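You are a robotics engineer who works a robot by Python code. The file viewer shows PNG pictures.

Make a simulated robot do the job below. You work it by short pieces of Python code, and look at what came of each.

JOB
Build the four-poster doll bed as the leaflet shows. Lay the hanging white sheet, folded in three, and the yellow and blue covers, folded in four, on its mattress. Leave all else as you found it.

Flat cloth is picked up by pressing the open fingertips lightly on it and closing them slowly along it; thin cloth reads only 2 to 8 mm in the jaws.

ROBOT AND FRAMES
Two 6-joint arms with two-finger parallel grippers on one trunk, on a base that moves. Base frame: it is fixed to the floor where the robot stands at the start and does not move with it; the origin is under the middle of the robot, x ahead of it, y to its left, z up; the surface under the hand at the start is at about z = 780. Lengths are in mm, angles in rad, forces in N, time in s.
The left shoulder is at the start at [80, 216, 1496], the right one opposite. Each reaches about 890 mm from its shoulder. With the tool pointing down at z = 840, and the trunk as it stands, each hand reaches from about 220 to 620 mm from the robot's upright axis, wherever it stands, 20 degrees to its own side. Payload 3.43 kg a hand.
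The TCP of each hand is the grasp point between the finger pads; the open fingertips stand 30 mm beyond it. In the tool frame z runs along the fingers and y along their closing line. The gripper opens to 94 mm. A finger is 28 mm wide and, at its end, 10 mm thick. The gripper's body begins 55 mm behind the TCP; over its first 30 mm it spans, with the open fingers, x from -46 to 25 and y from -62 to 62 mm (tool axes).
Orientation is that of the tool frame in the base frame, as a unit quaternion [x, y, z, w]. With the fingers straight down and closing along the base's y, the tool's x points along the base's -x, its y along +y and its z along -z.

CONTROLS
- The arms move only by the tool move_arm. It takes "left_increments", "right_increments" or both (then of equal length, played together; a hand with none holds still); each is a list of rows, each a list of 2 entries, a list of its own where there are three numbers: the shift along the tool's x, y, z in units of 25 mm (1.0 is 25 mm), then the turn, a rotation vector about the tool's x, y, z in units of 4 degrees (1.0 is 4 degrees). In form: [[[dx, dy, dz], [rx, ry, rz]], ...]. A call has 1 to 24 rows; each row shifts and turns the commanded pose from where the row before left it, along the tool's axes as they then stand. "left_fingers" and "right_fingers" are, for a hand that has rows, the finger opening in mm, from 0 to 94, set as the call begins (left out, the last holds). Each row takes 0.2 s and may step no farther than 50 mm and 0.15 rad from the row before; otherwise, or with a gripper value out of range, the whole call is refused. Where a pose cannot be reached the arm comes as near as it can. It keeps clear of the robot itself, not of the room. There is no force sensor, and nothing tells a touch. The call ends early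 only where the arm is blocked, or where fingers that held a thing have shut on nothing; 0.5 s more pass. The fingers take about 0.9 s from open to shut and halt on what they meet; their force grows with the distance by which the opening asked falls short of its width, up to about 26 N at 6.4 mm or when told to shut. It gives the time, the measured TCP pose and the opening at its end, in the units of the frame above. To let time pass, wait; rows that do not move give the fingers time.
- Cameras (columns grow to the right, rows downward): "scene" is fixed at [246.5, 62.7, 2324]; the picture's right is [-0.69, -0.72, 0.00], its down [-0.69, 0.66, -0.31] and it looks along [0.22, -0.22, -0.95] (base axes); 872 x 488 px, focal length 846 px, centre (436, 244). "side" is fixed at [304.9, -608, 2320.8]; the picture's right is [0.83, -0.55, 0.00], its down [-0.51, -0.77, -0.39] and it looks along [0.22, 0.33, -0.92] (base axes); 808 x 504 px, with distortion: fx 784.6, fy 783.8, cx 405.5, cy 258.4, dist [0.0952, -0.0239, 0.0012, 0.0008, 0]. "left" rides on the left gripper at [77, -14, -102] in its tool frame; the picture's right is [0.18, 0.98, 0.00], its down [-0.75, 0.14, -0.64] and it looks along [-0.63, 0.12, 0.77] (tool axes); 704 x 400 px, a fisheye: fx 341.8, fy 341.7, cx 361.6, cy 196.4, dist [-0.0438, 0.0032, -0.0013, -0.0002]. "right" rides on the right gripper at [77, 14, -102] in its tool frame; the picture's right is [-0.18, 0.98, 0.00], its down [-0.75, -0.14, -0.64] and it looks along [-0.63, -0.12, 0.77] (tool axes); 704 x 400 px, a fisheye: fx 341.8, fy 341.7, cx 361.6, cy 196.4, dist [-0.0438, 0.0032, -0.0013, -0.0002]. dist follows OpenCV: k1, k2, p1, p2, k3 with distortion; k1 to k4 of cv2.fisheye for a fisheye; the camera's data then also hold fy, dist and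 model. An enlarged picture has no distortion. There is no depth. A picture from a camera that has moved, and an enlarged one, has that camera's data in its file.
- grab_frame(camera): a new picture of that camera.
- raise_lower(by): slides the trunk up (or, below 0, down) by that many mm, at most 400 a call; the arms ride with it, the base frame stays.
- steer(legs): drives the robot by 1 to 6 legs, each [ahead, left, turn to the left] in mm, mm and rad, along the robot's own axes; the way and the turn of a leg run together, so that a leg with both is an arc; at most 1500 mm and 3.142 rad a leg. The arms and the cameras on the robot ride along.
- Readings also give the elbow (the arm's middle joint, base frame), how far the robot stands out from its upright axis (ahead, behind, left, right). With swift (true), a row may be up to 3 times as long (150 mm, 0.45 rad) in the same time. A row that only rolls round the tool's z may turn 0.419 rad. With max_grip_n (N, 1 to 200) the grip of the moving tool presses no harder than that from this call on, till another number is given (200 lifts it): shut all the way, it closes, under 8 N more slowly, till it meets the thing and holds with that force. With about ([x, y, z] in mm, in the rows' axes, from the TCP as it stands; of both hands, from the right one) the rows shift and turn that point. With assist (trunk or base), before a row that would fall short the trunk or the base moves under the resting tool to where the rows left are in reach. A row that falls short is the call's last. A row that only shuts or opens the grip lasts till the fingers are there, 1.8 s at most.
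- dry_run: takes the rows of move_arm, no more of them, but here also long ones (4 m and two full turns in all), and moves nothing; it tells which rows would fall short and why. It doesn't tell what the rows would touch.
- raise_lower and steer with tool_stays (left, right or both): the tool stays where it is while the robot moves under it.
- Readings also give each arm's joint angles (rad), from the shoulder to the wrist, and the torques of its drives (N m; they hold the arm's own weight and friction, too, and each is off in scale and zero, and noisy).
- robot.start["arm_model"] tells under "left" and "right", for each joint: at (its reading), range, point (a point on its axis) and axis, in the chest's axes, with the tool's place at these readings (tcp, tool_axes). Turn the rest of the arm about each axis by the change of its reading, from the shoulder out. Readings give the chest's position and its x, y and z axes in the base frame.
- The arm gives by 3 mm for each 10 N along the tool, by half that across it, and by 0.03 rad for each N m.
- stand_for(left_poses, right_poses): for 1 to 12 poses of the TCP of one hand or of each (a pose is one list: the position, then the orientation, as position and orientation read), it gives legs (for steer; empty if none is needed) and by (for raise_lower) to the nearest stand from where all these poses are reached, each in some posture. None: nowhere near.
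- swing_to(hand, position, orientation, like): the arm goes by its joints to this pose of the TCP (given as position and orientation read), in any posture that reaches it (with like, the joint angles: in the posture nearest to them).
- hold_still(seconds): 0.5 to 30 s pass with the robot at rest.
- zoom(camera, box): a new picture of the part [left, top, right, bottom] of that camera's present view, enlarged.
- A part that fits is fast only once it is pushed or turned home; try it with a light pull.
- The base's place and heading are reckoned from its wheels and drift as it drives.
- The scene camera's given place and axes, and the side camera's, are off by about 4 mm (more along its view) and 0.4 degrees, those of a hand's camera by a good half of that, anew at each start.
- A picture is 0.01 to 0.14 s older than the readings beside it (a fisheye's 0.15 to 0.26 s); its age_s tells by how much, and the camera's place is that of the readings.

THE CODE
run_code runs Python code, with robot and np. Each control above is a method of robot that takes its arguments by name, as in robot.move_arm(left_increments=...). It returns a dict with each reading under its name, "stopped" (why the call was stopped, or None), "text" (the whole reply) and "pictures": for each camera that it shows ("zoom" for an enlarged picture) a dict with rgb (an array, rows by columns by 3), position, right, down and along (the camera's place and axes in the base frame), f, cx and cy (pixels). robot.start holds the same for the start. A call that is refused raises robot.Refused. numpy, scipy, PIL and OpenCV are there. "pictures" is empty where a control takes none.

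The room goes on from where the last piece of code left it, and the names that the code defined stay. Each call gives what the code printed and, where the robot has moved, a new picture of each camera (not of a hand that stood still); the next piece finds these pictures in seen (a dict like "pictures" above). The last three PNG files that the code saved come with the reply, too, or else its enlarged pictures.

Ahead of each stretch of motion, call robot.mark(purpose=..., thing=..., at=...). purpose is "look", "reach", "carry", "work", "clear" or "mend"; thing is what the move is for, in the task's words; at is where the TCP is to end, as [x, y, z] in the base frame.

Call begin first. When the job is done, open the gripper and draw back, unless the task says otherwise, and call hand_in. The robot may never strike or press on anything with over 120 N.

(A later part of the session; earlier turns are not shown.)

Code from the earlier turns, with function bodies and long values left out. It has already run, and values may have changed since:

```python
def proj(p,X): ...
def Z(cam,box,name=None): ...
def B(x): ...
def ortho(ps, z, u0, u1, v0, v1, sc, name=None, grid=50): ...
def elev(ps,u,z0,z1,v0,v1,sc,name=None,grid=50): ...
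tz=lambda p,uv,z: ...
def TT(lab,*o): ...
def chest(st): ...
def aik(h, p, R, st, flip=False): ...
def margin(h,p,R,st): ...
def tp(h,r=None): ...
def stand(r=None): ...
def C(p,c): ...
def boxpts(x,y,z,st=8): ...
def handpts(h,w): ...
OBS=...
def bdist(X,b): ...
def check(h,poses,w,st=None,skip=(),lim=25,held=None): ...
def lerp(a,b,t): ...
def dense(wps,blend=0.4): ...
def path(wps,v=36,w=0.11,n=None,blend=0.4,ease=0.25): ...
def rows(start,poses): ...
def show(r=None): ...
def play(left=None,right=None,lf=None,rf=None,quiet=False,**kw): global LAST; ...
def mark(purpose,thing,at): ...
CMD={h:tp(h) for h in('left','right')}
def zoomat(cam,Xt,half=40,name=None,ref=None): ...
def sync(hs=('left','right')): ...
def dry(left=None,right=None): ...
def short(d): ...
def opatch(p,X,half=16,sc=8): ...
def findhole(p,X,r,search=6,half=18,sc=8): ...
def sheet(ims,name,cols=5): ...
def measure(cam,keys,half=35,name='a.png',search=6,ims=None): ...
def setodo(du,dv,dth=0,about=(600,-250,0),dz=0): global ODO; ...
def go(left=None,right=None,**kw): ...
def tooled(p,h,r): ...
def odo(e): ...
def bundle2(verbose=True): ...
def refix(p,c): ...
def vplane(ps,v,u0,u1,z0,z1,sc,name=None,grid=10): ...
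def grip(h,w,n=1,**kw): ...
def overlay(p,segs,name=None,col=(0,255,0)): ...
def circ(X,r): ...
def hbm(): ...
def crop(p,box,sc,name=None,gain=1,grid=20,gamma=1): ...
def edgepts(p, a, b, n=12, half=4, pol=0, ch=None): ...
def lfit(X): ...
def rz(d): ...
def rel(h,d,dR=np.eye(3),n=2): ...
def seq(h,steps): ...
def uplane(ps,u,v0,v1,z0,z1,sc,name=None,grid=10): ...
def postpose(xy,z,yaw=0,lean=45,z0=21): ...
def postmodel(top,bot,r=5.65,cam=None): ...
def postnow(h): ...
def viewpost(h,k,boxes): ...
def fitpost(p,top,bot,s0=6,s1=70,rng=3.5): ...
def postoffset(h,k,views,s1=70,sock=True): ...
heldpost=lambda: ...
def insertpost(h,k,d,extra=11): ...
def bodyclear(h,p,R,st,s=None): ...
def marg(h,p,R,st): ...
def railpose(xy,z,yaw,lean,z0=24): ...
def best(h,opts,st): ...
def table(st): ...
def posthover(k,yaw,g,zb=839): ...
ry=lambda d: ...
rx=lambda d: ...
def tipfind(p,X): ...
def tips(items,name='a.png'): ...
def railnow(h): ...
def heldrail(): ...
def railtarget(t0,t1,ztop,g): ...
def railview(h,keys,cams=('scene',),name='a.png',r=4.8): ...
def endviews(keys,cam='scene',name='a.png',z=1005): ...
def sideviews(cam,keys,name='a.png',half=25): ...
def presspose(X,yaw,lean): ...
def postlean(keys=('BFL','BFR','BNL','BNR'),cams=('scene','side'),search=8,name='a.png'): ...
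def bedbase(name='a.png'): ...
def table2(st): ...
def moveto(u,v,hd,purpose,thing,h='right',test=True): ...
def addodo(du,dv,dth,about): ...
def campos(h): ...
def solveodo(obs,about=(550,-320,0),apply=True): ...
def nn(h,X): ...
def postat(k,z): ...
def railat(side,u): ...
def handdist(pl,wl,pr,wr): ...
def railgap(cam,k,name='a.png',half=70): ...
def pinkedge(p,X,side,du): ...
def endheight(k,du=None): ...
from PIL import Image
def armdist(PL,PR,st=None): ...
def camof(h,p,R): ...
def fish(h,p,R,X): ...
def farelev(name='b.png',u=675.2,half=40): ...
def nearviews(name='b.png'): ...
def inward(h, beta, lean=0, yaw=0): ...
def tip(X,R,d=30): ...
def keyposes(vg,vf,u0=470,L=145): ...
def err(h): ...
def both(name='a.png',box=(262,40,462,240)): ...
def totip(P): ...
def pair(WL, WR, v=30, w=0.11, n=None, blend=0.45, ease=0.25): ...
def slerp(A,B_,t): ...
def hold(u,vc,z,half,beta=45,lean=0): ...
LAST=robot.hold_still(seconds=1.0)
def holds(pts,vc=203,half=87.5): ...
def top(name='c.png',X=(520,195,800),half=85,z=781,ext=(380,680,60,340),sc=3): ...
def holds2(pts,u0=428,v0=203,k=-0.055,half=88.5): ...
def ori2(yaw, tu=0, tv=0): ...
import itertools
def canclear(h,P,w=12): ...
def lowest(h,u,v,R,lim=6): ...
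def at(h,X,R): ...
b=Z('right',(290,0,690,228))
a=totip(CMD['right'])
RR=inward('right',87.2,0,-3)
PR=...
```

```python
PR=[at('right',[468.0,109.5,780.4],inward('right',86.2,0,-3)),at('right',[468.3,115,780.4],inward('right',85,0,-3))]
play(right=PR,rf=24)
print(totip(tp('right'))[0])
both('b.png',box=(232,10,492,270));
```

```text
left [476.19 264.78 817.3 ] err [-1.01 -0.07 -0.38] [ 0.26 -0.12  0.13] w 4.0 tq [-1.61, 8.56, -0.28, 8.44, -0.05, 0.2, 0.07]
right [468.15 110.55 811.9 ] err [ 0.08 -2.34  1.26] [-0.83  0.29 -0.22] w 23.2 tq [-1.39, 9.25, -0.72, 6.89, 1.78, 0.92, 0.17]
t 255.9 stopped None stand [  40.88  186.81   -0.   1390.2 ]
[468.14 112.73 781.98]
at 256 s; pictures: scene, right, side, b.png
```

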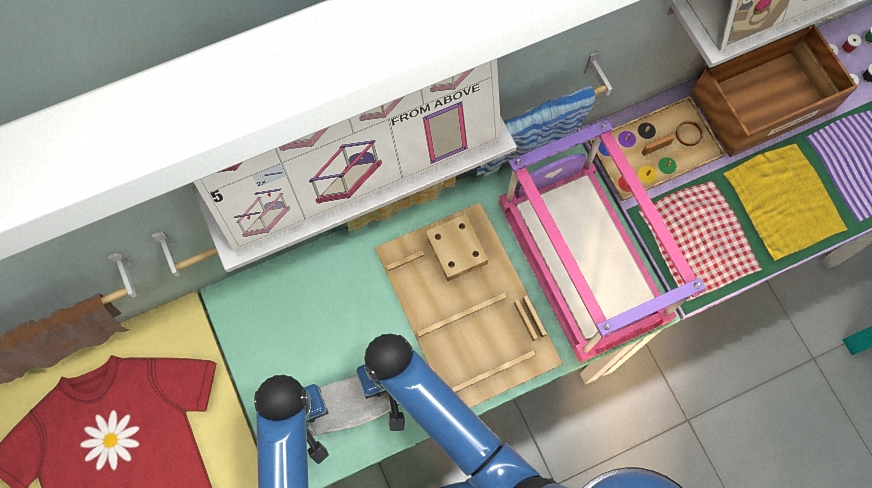

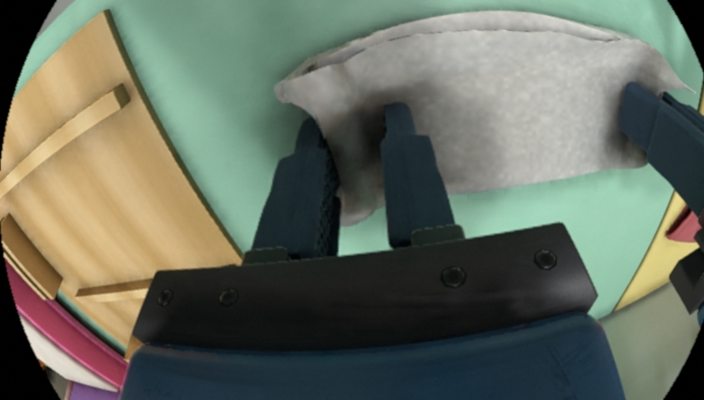

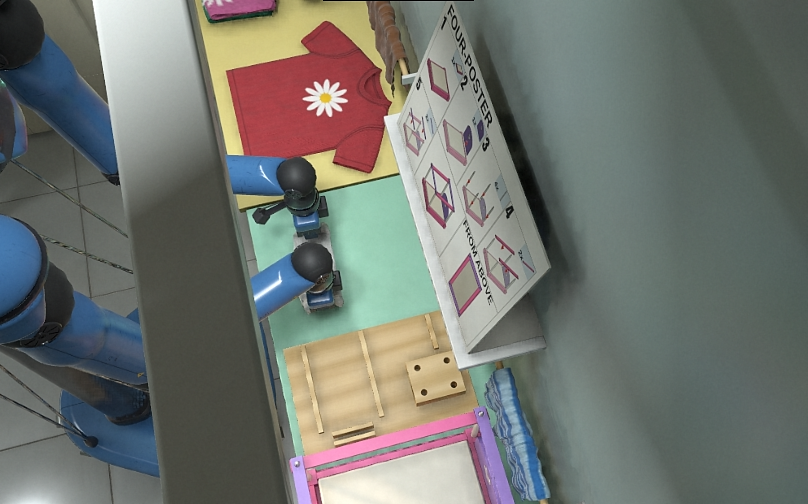

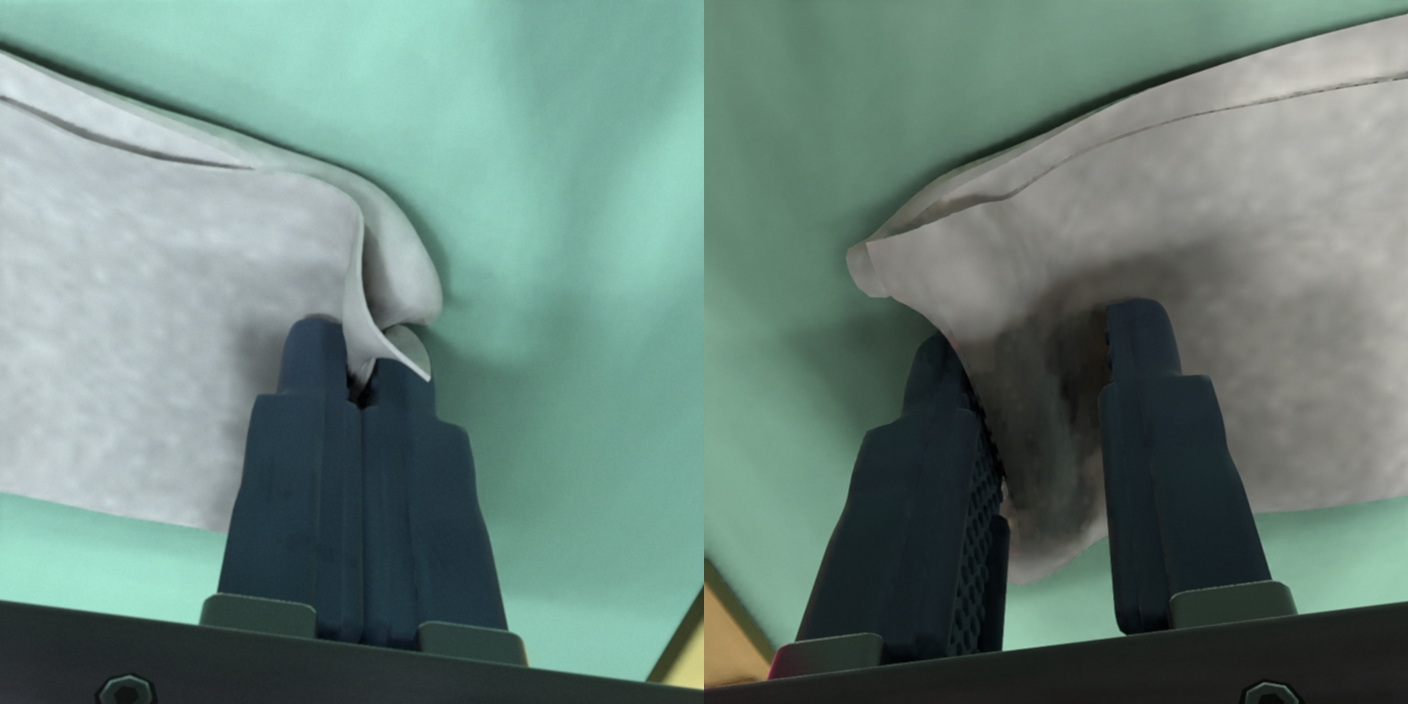

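```python
PR=[at('right',[468.4,118,780.6],inward('right',84.5,0,-3)),at('right',[468.5,120,780.8],inward('right',84,0,-3))]
play(right=PR,rf=0)
mark('carry','white sheet',CMD['left'][0]+[0,0,40])
go(left=seq('left',[([0,0,4],2),([0,0,32],3)]),right=seq('right',[([0,-1,10],2),([0,0,32],3)]))
a=Z('left',(20,0,420,228));b=Z('right',(290,0,690,228));Image.fromarray(np.hstack([a['rgb'],b['rgb']])).save('a.png')
ps,pd=top(ext=(400,560,50,330),z=810,sc=3.2)
print(totip(tp('left'))[0],totip(tp('right'))[0])
```

```text
left [476.63 265.35 817.  ] err [-0.58  0.51 -0.68] [ 0.15 -0.14  0.14] w 4.0 tq [-0.82, 8.86, -0.32, 8.42, -0.09, 0.04, -0.01]
right [468.45 117.23 811.8 ] err [ 0.21 -0.14  0.81] [-0.17  0.09  0.34] w 6.1 tq [0.92, 8.37, -0.68, 6.53, 0.69, -0.11, 0.17]
t 256.5 stopped None stand [  41.76  187.65   -0.   1390.2 ]
left [475.78 264.74 853.1 ] err [-1.42 -0.11 -0.58] [ 0.15 -0.14  0.14] w 4.0 tq [-0.35, 9.06, -0.22, 7.82, -0.26, 0.05, 0.01]
right [468.02 116.02 852.2 ] err [-0.21 -0.35 -0.79] [0.06 0.13 0.23] w 3.6 tq [1.4, 10.03, -0.89, 7.9, 0.07, -0.27, 0.2]
t 257.8 stopped None stand [  41.82  187.46   -0.   1390.2 ]
[475.8  263.77 823.12] [468.11 119.18 822.37]
at 258 s; pictures: scene, right, left, side, a.png, c.png
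```

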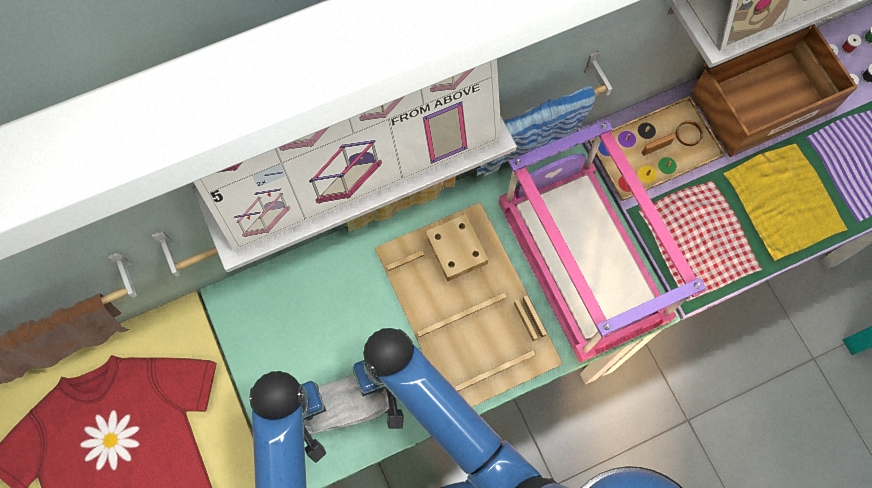

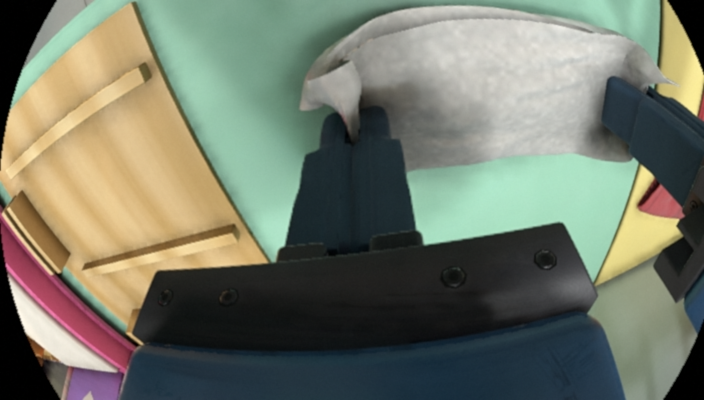

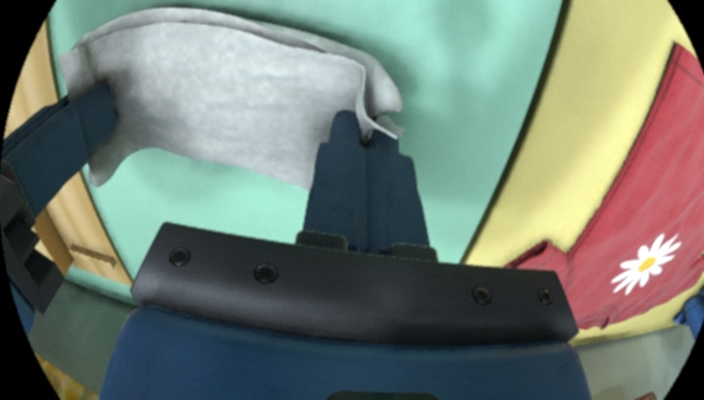

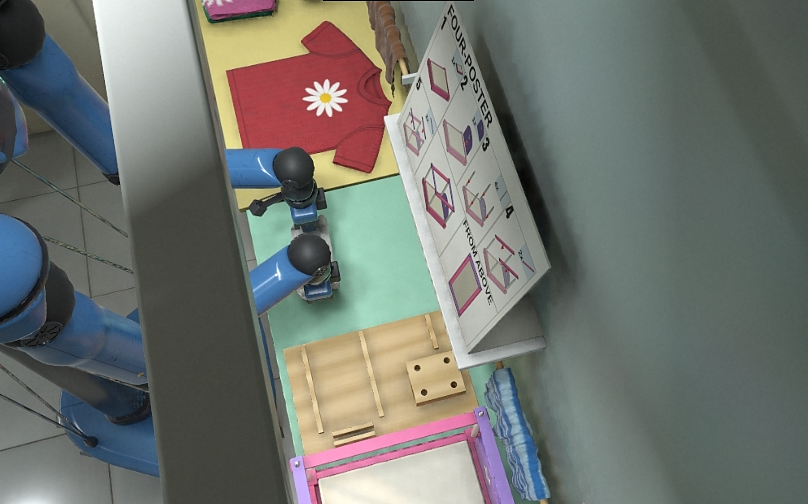

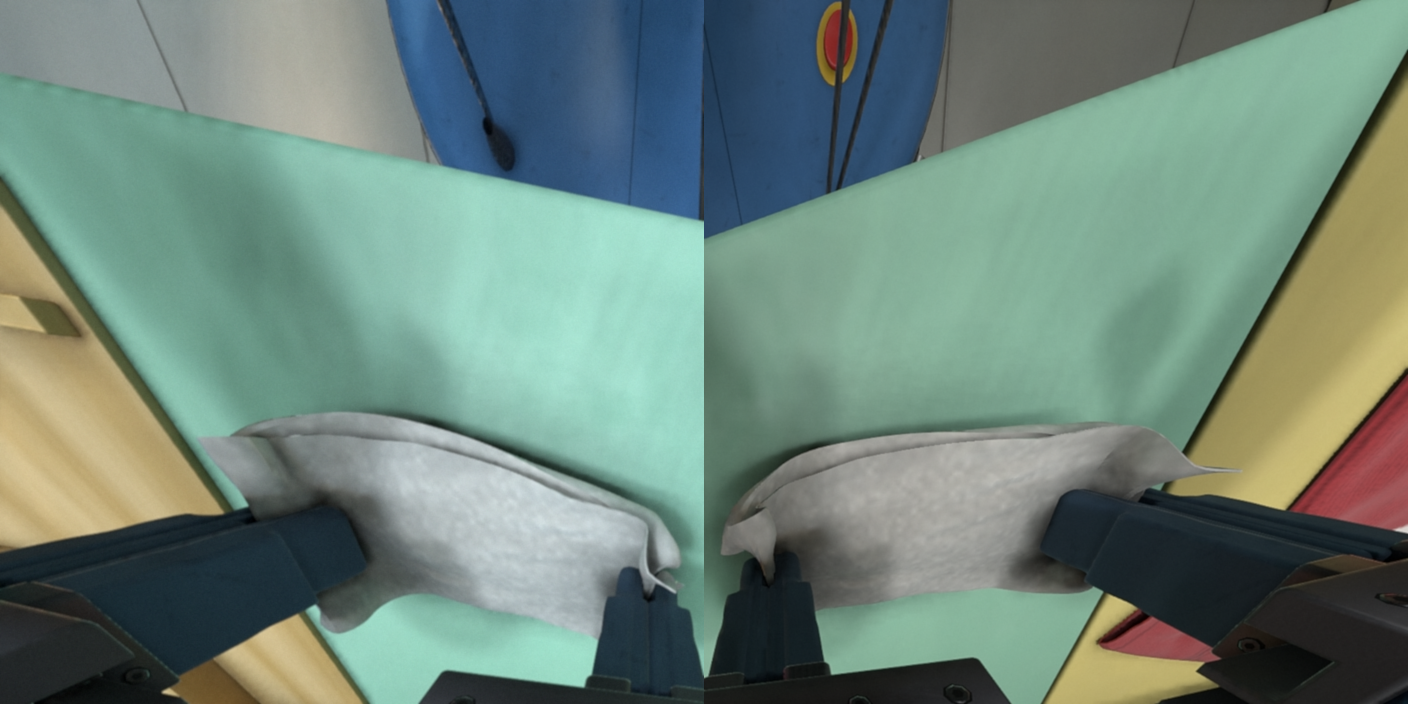

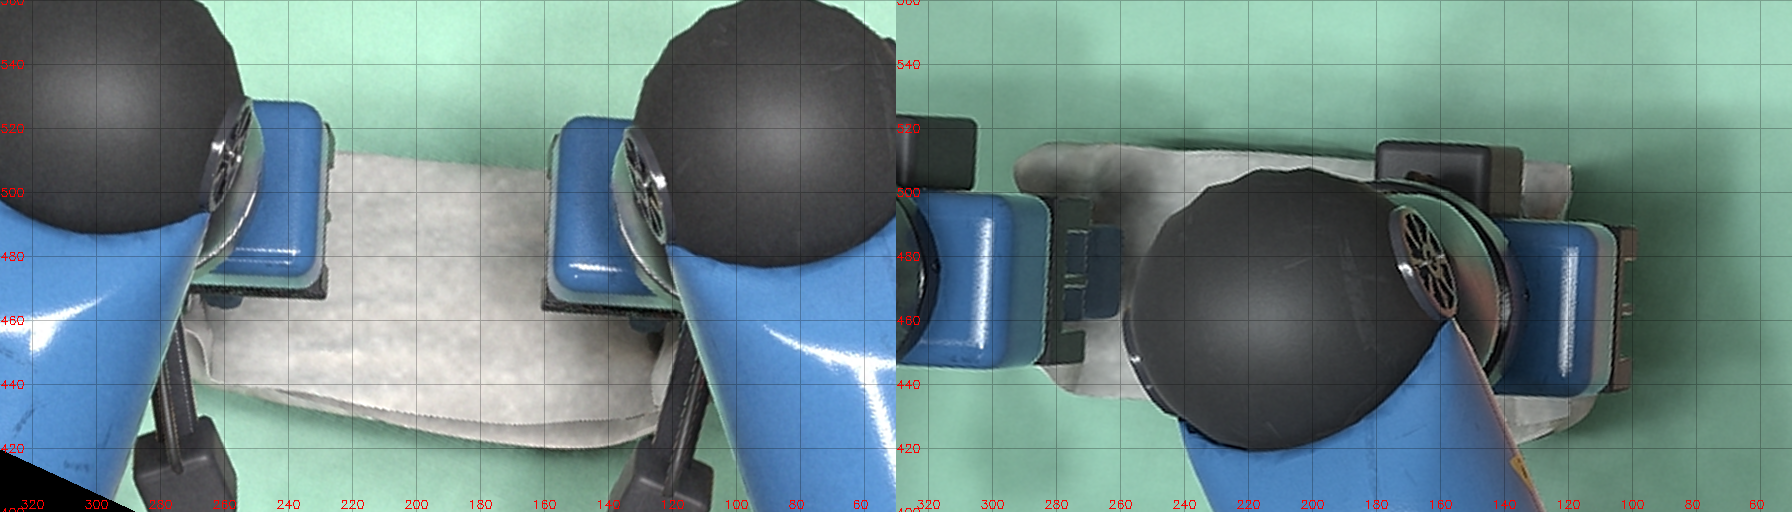

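```python
def ham(c,z,yaw,sp=143,tl=4,tr=6,ll=0,lr=0):
    # hammock: centre c, turned by yaw; tl,tr tip the hands inward; ll,lr lean them about the closing line (fingers away from the camera)
    R=rz(yaw);c=np.array([c[0],c[1],z])
    return (c+R@[0,sp/2,0],R@inward('left',90-tl,ll)),(c+R@[0,-sp/2,0],R@inward('right',90-tr,lr))
res=[]
for us,vs,hd in itertools.product((0,25,45),(-80,-40,0,40),(-40,-45,-50,-55)):
    st=(us,vs,np.radians(hd),1502);m=[];ad=[]
    for z,ll,lr in((1045,12,-10),(885,4,-8)):
        a,b=ham((530,-320),z,-90,143,3,7,ll,lr);a=tip(*a);b=tip(*b)
        m+=[marg('left',*a,st),marg('right',*b,st)]
        if min(m)>0.05: ad+=armdist([a],[b],st)
    if min(m)>0.1: res.append((round(min(m),2),us,vs,hd,np.round(m,2).tolist(),ad))
for r_ in sorted(res,reverse=True)[:10]: print(r_)
for z in(960,920,900,885,875):
    a,b=ham((530,-320),z,-90,143,3,7,4,-8);print(z,round(canclear('left',tip(*a)),1),round(canclear('right',tip(*b)),1))
```

```text
(np.float64(0.19), 0, -40, -45, [0.19, 0.22, 0.19, 0.22], [30, 62])
(np.float64(0.18), 25, 0, -50, [0.19, 0.21, 0.27, 0.18], [39, 62])
(np.float64(0.17), 45, 0, -50, [0.17, 0.17, 0.38, 0.34], [41, 62])
(np.float64(0.17), 0, -80, -40, [0.17, 0.18, 0.26, 0.33], [24, 62])
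(np.float64(0.16), 25, -40, -45, [0.16, 0.17, 0.35, 0.34], [33, 62])
(np.float64(0.14), 45, 0, -45, [0.2, 0.14, 0.23, 0.38], [45, 62])
(np.float64(0.14), 25, -40, -40, [0.2, 0.14, 0.19, 0.35], [36, 62])
(np.float64(0.14), 25, -80, -40, [0.14, 0.14, 0.41, 0.27], [26, 62])
(np.float64(0.14), 0, -80, -45, [0.14, 0.22, 0.4, 0.28], [20, 62])
(np.float64(0.13), 45, 0, -55, [0.13, 0.21, 0.5, 0.18], [37, 62])
960 43.9 37.8
920 21.1 18.5
900 20.1 12.2
885 6.5 10.1
875 -2.7 8.7
at 258 s; pictures: none, as the robot has not moved
```

```python
a,b=ham((480,191.5),942,-3,143,4,7,10,4)
PL,PR=pair([a],[b],v=22)
check('left',PL,4);check('right',PR,4);print(armdist(PL,PR))
mark('carry','white sheet',tip(*ham((530,-320),890,-90)[0])[0])
go(PL,PR)
LAST=robot.raise_lower(by=112);sync();show()
moveto(35,0,-50,'carry','white sheet')
pd=C(Z('side',(20,260,260,500)),'side');ortho([pd],200,-300,400,-200,550,1.2,'a.png',50);
```

```text
left rows 7 joint margin 0.05 {}
right rows 7 joint margin -0.03 {}
[61, 62, 63, 63, 64, 64, 64]
DRY right hand would fall short: row 7 (row 7: joint 5 at its end (1 is at the shoulder); short by 7.0 mm and 0.0 rad; the last pose is in reach with the trunk moved by 50.0 mm; with assist the robot looks for a place from which the rows are in reach)
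Traceback (most recent call last):
  File "code187", line 6, in <module>
    go(PL,PR)
    ~~^^^^^^^
  File "code27", line 12, in go
    if 'every row is in reach' not in d['text']: print('DRY',d['text'][:500]);raise RuntimeError('not in reach')
                                                                              ^^^^^^^^^^^^^^^^^^^^^^^^^^^^^^^^^^
RuntimeError: not in reach
at 258 s; pictures: scene, side
```

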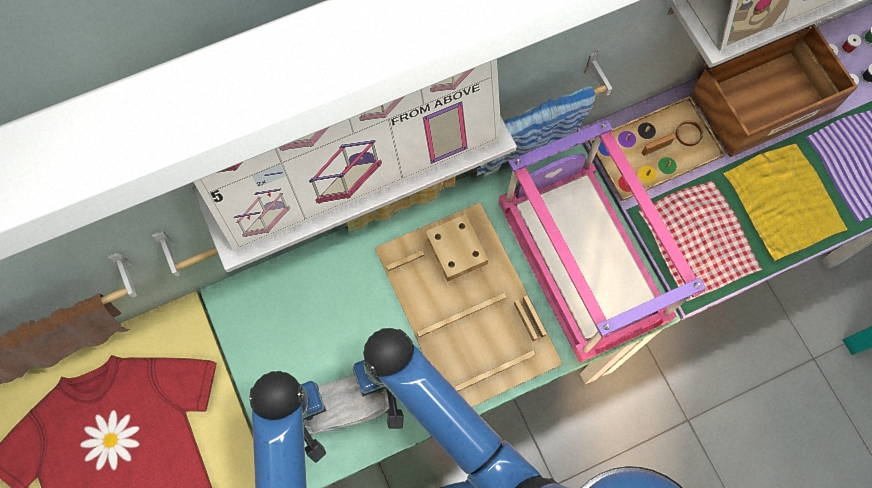

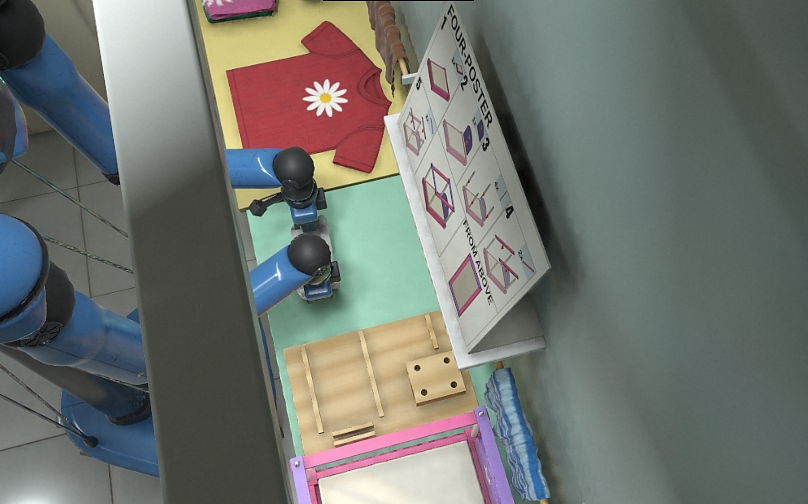

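```python
import inspect
print(stand(),totip(tp('left')),totip(tp('right')))
print(LAST['text'])
print(OBS.keys())
for k,v in OBS.items(): print(k,np.round(np.array(v).ravel(),0))
st=stand()
for u in (480,500,520,540):
  for ll,lr,tl,tr in [(10,4,4,7),(15,15,4,4),(20,20,4,4),(25,25,4,4),(30,30,4,4)]:
    L,R_=ham((u,191.5),942,-3,143,tl,tr,ll,lr)
    print(u,ll,lr,round(marg('left',*tip(*L),st),2),round(marg('right',*tip(*R_),st),2))
```

```text
(np.float64(41.821652424947814), np.float64(187.4574998780527), np.float64(-0.0020629955740482267), np.float64(1390.1999999999998)) (array([475.8 , 263.77, 823.12]), array([[-1.  ,  0.05,  0.  ],
       [ 0.05,  1.  , -0.03],
       [-0.  , -0.03, -1.  ]])) (array([468.11, 119.18, 822.37]), array([[-1.  ,  0.05,  0.  ],
       [ 0.05,  0.99,  0.11],
       [ 0.  ,  0.11, -0.99]]))
t: 257.8
left_position: [537.9, 92.2, 853.1]
left_orientation: [0.193, 0.981, -0.016, -0.002]
left_gripper_width: 4.0
left_joint angles: [-0.354, 0.061, 0.0, 1.712, 0.031, -1.761, 0.312]
left_joint torques: [-0.35, 9.06, -0.22, 7.82, -0.26, 0.05, 0.01]
left_elbow: [295.0, 302.1, 1031.0]
right_position: [481.2, -45.5, 852.2]
right_orientation: [0.192, 0.98, 0.052, 0.009]
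right_gripper_width: 3.6
right_joint angles: [-0.342, 0.033, 0.0, 1.738, 0.101, -1.733, 0.407]
right_joint torques: [1.4, 10.03, -0.89, 7.9, 0.07, -0.27, 0.2]
right_elbow: [155.0, -66.0, 1029.0]
left joints allow a turn about the tool's z of: [3.316, -2.618]
right joints allow a turn about the tool's z of: [2.443, -3.316]
trunk travel left (down, up): [-722.0, 118.0]
robot x, y, heading: [103.2, 162.3, -0.337]
stands out: [480.0, 360.0, 350.0, 370.0]
chest position: [102.9, 163.4, 1390.2]
chest axes: [[0.9426, -0.334, -0.0001], [0.334, 0.9426, 0.0], [0.0001, 0.0, 1.0]]
dict_keys(['table', 'wall', 'shelf', 'leaflet', 'shelf2', 'rod', 'brR', 'brL', 'box', 'tray', 'bed', 'board', 'block', 'brk1', 'brk2', 'hb', 'pBFR', 'pBFL', 'pBNR', 'pBNL', 'cloths', 'railR', 'railL', 'purF', 'strip1', 'strip2', 'hbh', 'purN', 'brown'])
table [  350   781 -1500  1500   740   780]
wall [  781   900 -1500  1500     0  2500]
shelf [ 646.  783. -196.  260. 1166. 1181.]
leaflet [ 662.  783. -184.  246. 1181. 1478.]
shelf2 [ 642.  783. -999. -523. 1166. 1478.]
rod [ 720.  742. -419.  346. 1038. 1059.]
brR [ 714.  783. -429. -416. 1036. 1060.]
brL [ 714.  783.  339.  353. 1036. 1060.]
box [ 592.  783. -999. -664.  778.  918.]
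tray [ 592.  747. -679. -444.  778.  818.]
bed [ 357  702 -419 -224  780  831]
board [ 369.  718. -196.   26.  778.  785.]
block [ 597  699 -152  -69  778  817]
brk1 [ 660  781 -180 -163 1158 1168]
brk2 [ 660  781  225  242 1158 1168]
hb [ 684.  692. -390. -254.  795.  919.]
pBFR [ 679.  691. -409. -396.  795. 1014.]
pBFL [ 680.  692. -245. -232.  795. 1014.]
pBNR [ 366.  374. -410. -401.  795. 1014.]
pBNL [ 367.  376. -242. -233.  795. 1014.]
cloths [ 703  745 -395  312  920 1066]
railR [ 357.  697. -414. -392.  985.  994.]
railL [ 358.  698. -248. -227.  985.  994.]
purF [ 675  695 -415 -224  993 1002]
strip1 [ 403  413 -156   24  785  795]
strip2 [ 523  533 -156   24  785  795]
hbh [ 430  511 -192 -164  785  803]
purN [ 360  381 -417 -225  993 1002]
brown [ 700  745  395  700  920 1066]
480 10 4 0.05 -0.03
480 15 15 0.14 0.13
480 20 20 0.22 0.21
480 25 25 0.22 0.2
480 30 30 0.21 0.19
500 10 4 0.06 -0.01
500 15 15 0.14 0.14
500 20 20 0.22 0.21
500 25 25 0.22 0.21
500 30 30 0.22 0.2
520 10 4 0.07 0.0
520 15 15 0.15 0.15
520 20 20 0.24 0.22
520 25 25 0.22 0.21
520 30 30 0.22 0.21
540 10 4 0.09 0.02
540 15 15 0.17 0.16
540 20 20 0.26 0.24
540 25 25 0.24 0.22
540 30 30 0.22 0.21
at 258 s; pictures: none, as the robot has not moved
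```

```python
from PIL import Image
ims=[]
for c in ('scene','side','left','right'):
    r=robot.grab_frame(camera=c);ims.append(r['pictures'][c]['rgb'])
W=872*2;Hh=504+400
im=Image.new('RGB',(W,Hh))
im.paste(Image.fromarray(ims[0]),(0,0));im.paste(Image.fromarray(ims[1]),(872,0));im.paste(Image.fromarray(ims[2]),(0,504));im.paste(Image.fromarray(ims[3]),(872,504));im.save('all.png')
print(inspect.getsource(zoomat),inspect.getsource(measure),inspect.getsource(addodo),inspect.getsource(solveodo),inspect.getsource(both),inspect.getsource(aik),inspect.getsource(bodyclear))
```

```text
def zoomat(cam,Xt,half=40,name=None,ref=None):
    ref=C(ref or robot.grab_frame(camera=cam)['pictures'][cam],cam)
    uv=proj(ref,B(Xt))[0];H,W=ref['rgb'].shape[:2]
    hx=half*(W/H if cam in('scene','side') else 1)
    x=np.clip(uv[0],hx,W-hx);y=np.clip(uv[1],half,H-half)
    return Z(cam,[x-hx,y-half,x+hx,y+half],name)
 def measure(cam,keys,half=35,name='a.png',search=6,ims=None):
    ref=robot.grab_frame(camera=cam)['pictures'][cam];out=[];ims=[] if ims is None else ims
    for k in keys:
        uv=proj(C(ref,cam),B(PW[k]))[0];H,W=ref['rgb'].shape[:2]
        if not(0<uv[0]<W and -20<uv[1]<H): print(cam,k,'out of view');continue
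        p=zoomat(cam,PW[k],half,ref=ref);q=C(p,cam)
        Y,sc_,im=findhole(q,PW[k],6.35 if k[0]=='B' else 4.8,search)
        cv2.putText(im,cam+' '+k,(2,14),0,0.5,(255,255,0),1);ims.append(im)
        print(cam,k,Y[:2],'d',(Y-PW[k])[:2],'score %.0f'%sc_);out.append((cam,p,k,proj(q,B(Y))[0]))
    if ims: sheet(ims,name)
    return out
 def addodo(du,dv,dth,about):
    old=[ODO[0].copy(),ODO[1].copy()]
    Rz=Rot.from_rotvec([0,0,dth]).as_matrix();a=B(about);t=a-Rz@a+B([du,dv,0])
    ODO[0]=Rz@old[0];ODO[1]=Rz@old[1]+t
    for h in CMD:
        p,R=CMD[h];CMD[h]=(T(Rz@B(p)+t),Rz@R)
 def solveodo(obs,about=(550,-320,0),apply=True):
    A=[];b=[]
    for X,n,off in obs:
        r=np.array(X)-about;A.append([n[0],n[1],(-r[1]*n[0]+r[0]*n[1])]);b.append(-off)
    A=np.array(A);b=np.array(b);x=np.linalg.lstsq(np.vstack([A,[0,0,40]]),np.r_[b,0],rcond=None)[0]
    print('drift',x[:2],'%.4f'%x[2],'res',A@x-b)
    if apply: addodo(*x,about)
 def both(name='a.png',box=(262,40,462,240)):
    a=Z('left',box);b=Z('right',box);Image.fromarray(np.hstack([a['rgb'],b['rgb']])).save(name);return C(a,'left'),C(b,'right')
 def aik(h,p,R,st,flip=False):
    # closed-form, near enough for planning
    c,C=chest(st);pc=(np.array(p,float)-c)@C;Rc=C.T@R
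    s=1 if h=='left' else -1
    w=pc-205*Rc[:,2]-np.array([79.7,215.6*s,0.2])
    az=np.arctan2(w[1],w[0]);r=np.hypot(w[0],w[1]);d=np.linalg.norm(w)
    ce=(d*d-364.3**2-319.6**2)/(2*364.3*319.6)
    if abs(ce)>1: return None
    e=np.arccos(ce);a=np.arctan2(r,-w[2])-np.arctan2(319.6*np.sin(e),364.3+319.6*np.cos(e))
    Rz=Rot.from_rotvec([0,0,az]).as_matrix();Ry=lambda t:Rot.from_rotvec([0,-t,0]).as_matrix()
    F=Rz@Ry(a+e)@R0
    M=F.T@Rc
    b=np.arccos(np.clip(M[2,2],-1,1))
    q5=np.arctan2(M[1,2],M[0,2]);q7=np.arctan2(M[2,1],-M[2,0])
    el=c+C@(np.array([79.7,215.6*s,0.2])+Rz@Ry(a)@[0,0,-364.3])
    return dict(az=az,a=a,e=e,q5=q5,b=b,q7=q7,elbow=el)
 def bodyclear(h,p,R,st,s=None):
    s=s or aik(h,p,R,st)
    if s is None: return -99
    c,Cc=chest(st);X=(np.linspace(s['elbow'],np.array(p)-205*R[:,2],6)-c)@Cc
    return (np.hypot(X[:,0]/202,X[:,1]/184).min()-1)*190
at 258 s; pictures: all.png
```

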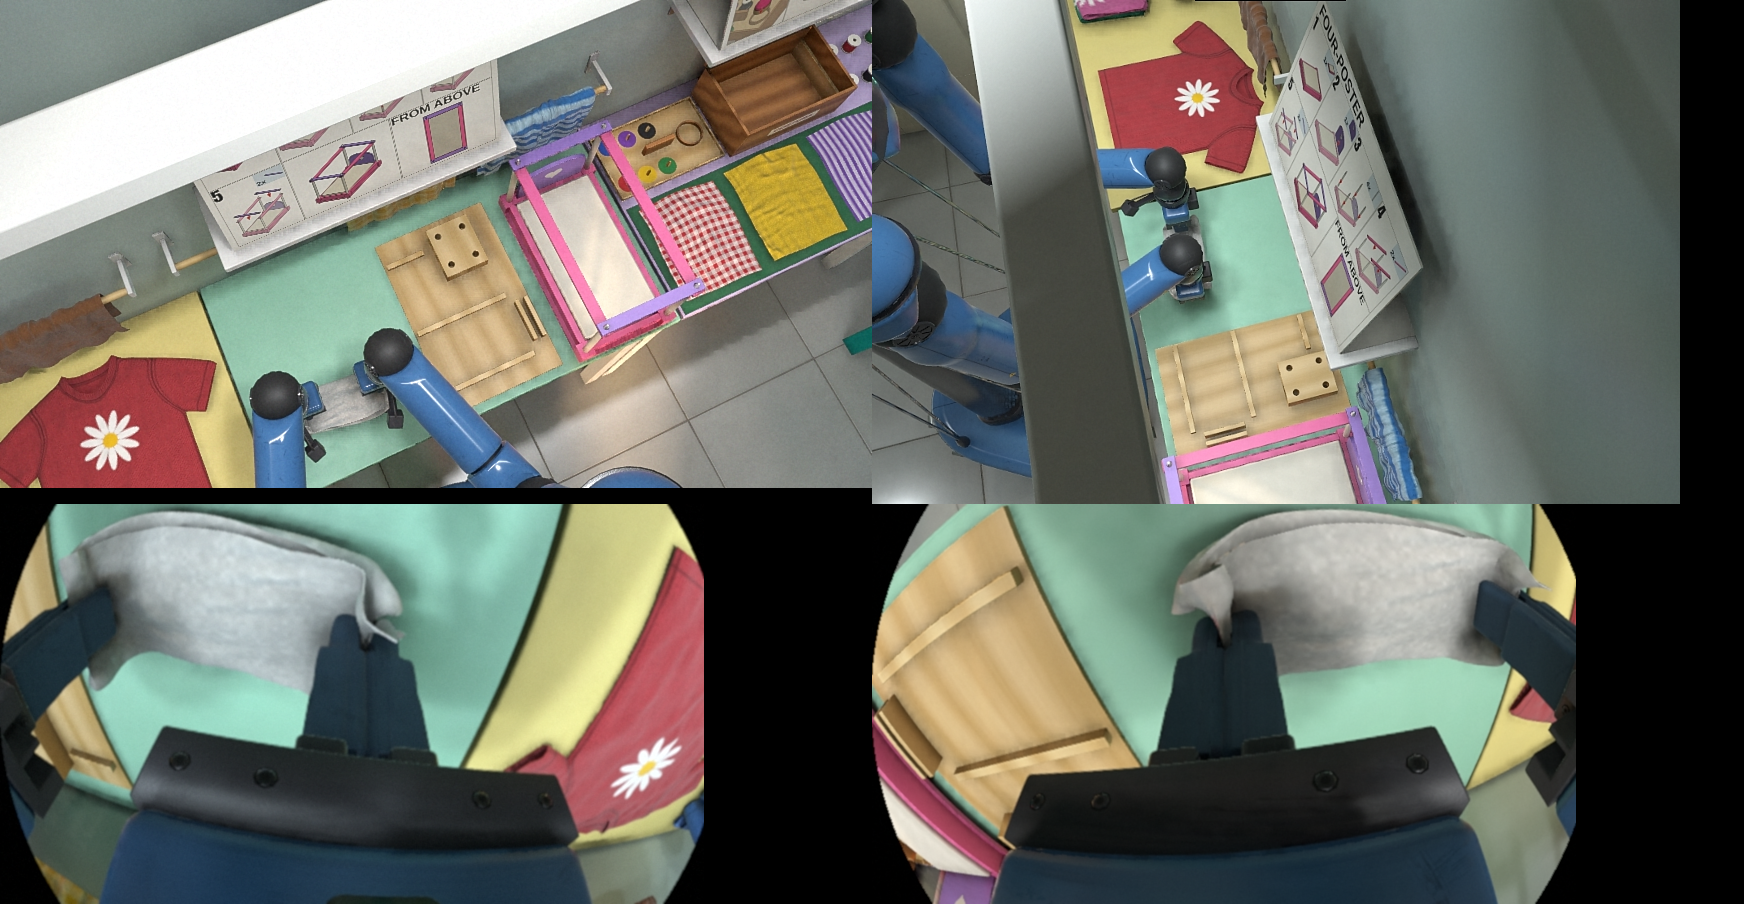

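```python
mark('carry','white sheet',(472,191,965))
LAST=robot.raise_lower(by=112);sync();show()
print(stand(),totip(tp('left'))[0],totip(tp('right'))[0])
ps=C(zoomat('scene',(472,191,900),70,'s.png'),'scene')
a=robot.grab_frame(camera='left')['pictures']['left'];b=robot.grab_frame(camera='right')['pictures']['right']
Image.fromarray(np.hstack([a['rgb'],b['rgb']])).resize((2112,600),Image.LANCZOS).save('a.png')
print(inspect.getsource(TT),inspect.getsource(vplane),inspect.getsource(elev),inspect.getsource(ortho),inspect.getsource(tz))
```

```text
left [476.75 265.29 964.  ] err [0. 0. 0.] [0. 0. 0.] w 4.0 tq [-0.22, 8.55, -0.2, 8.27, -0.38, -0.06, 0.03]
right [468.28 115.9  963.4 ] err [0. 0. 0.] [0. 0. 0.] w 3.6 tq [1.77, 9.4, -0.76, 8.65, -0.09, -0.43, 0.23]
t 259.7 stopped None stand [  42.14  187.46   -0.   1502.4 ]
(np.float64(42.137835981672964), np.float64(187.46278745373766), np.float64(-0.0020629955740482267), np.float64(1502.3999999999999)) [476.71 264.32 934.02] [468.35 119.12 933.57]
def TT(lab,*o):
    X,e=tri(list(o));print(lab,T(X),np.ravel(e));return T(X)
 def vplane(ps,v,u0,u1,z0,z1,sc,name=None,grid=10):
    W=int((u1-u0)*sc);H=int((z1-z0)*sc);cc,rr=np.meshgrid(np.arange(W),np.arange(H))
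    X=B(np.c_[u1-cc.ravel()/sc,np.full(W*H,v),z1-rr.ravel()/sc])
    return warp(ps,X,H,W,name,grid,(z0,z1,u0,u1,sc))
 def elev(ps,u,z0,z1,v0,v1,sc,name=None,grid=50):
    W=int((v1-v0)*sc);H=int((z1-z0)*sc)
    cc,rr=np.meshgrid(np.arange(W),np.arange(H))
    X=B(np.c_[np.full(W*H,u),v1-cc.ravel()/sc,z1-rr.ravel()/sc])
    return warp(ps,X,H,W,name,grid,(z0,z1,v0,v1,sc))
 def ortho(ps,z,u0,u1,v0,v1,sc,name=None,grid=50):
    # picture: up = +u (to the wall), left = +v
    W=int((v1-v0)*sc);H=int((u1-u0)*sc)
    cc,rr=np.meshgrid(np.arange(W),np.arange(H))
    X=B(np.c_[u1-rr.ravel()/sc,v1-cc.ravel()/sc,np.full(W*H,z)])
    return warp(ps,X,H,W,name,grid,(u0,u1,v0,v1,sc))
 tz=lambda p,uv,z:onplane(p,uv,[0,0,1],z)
at 260 s; pictures: scene, right, left, side, s.png
```

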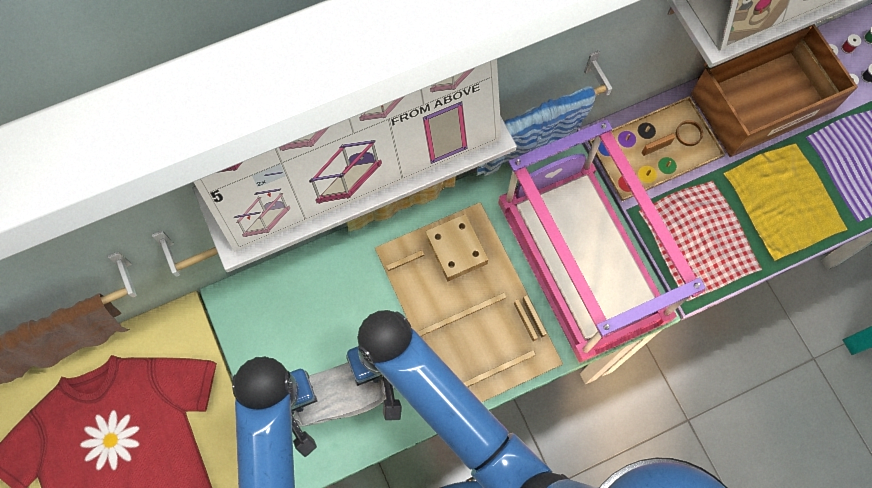

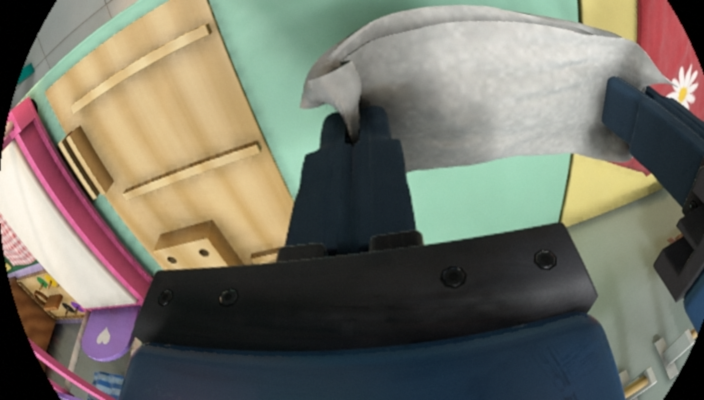

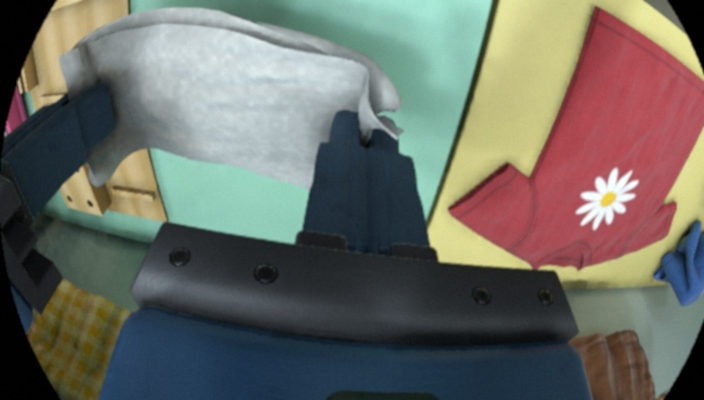

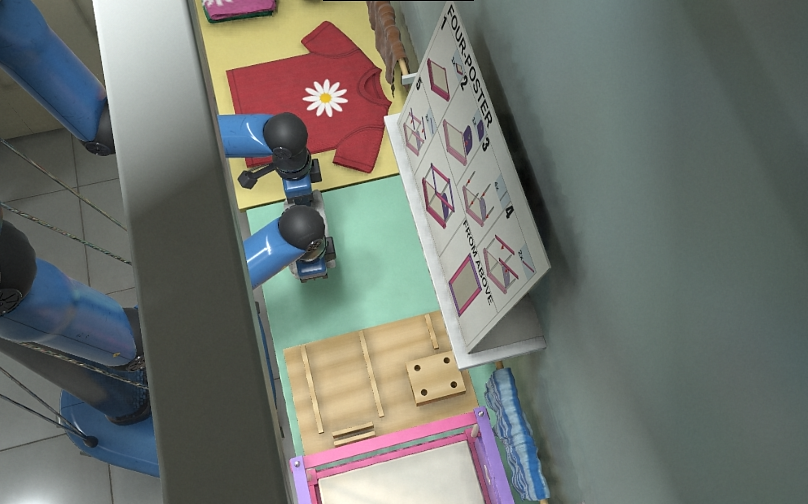

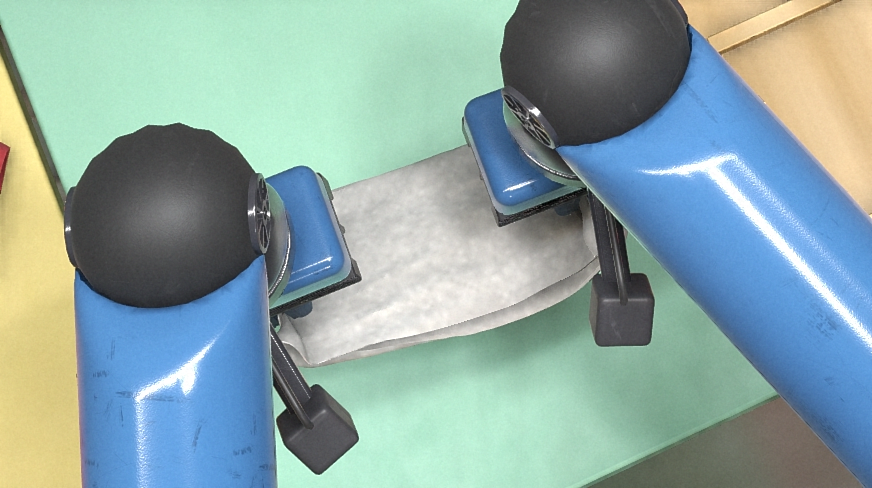

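```python
pl=C(seen['left'],'left');pr=C(seen['right'],'right')
for z in (870,880,890,900,910):
    for lab,uv in(('near',(450,339)),('far',(400,168))):
        X=tz(ps,uv,z);print(z,lab,np.round(X,1),proj(pl,B(X))[0].round(),proj(pr,B(X))[0].round())
```

```text
870 near [[433.3 204.1 870. ]] [272.  11.] [475.   5.]
870 far [[520.6 194.4 870. ]] [255. 136.] [475. 131.]
880 near [[431.8 203.7 880. ]] [266.  11.] [481.   5.]
880 far [[518.5 194.  880. ]] [250. 141.] [479. 135.]
890 near [[430.3 203.2 890. ]] [260.  11.] [488.   5.]
890 far [[516.4 193.6 890. ]] [245. 146.] [484. 140.]
900 near [[428.8 202.8 900. ]] [253.  11.] [495.   5.]
900 far [[514.2 193.3 900. ]] [239. 152.] [490. 146.]
910 near [[427.3 202.3 910. ]] [246.  12.] [503.   5.]
910 far [[512.1 192.9 910. ]] [233. 158.] [496. 151.]
at 260 s; pictures: none, as the robot has not moved
```

```python
st=stand()
L,R_=ham((490,191.5),1062,-3,144,3,6,16,16)
PL,PR=pair([L],[R_],v=30)
print(len(PL),short(dry(PL,PR)),armdist(PL,PR))
check('left',PL,4);check('right',PR,4)
# later poses
for S in [(35,0,-50),(35,-10,-50),(30,-20,-45),(35,20,-55),(35,-40,-45),(35,-60,-40)]:
    s2=(S[0],S[1],np.radians(S[2]),1502.4)
    out=[]
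    for z,ll,lr in((1045,12,-10),(960,8,-8),(885,4,-8)):
        L2,R2=ham((530,-320),z,-90,144,3,7,ll,lr)
        out.append((round(marg('left',*tip(*L2),s2),2),round(marg('right',*tip(*R2),s2),2),armdist([tip(*L2)],[tip(*R2)],s2)[0]))
    print(S,out)
```

```text
6 every row is in reach [62, 62, 62, 62, 62, 62]
left rows 6 joint margin 0.13 {}
right rows 6 joint margin 0.14 {}
(35, 0, -50) [(np.float64(0.18), np.float64(0.19), 41), (np.float64(0.39), np.float64(0.36), 50), (np.float64(0.32), np.float64(0.27), 63)]
(35, -10, -50) [(np.float64(0.16), np.float64(0.19), 38), (np.float64(0.37), np.float64(0.34), 47), (np.float64(0.38), np.float64(0.29), 63)]
(30, -20, -45) [(np.float64(0.19), np.float64(0.16), 39), (np.float64(0.4), np.float64(0.35), 50), (np.float64(0.26), np.float64(0.37), 63)]
(35, 20, -55) [(np.float64(0.17), np.float64(0.24), 41), (np.float64(0.38), np.float64(0.4), 51), (np.float64(0.35), np.float64(-0.03), 63)]
(35, -40, -45) [(np.float64(0.15), np.float64(0.15), 34), (np.float64(0.37), np.float64(0.3), 44), (np.float64(0.39), np.float64(0.32), 63)]
(35, -60, -40) [(np.float64(0.16), np.float64(0.12), 33), (np.float64(0.37), np.float64(0.28), 43), (np.float64(0.36), np.float64(0.29), 63)]
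at 260 s; pictures: scene, side
```

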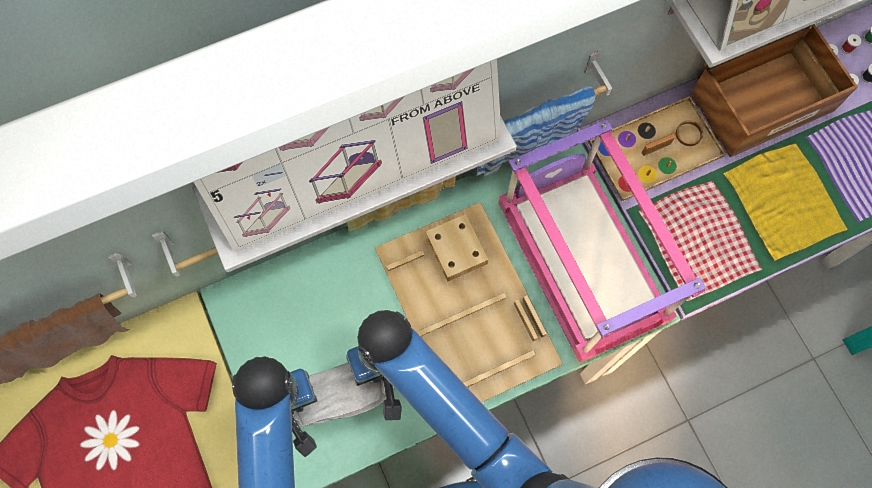

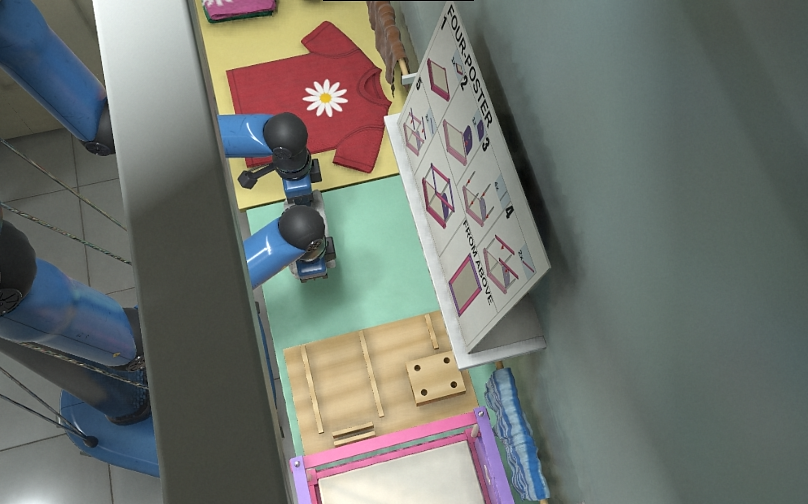

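```python
mark('carry','white sheet',(482,191,1090))
go(PL,PR)
moveto(35,-10,-50,'carry','white sheet',test=True)
pl=C(robot.grab_frame(camera='left')['pictures']['left'],'left');pr=C(robot.grab_frame(camera='right')['pictures']['right'],'right')
ps=C(zoomat('scene',(490,191,1040),70,'s.png'),'scene')
```

```text
left [ 485.74  265.06 1091.5 ] err [ 0.14 -0.34  0.7 ] [-0.21  0.26 -0.05] w 4.0 tq [-0.77, 8.45, -0.16, 7.35, -0.14, 0.4, -0.01]
right [ 477.05  116.87 1091.5 ] err [-0.8  -0.03  0.82] [-0.44 -0.13  0.04] w 3.6 tq [1.74, 8.88, -0.77, 7.76, 0.21, 0.08, 0.22]
t 261.4 stopped None stand [  41.98  187.3    -0.   1502.3 ]
left rows 10 joint margin -0.01 {}
right rows 10 joint margin 0.14 {}
leg [  79.74 -187.56    0.  ] -0.8706016304231166 {'left': array([ 380.41, -299.24, 1091.5 ]), 'right': array([ 261.48, -388.09, 1091.5 ])}
at 262 s; pictures: scene, right, left, side, s.png
```

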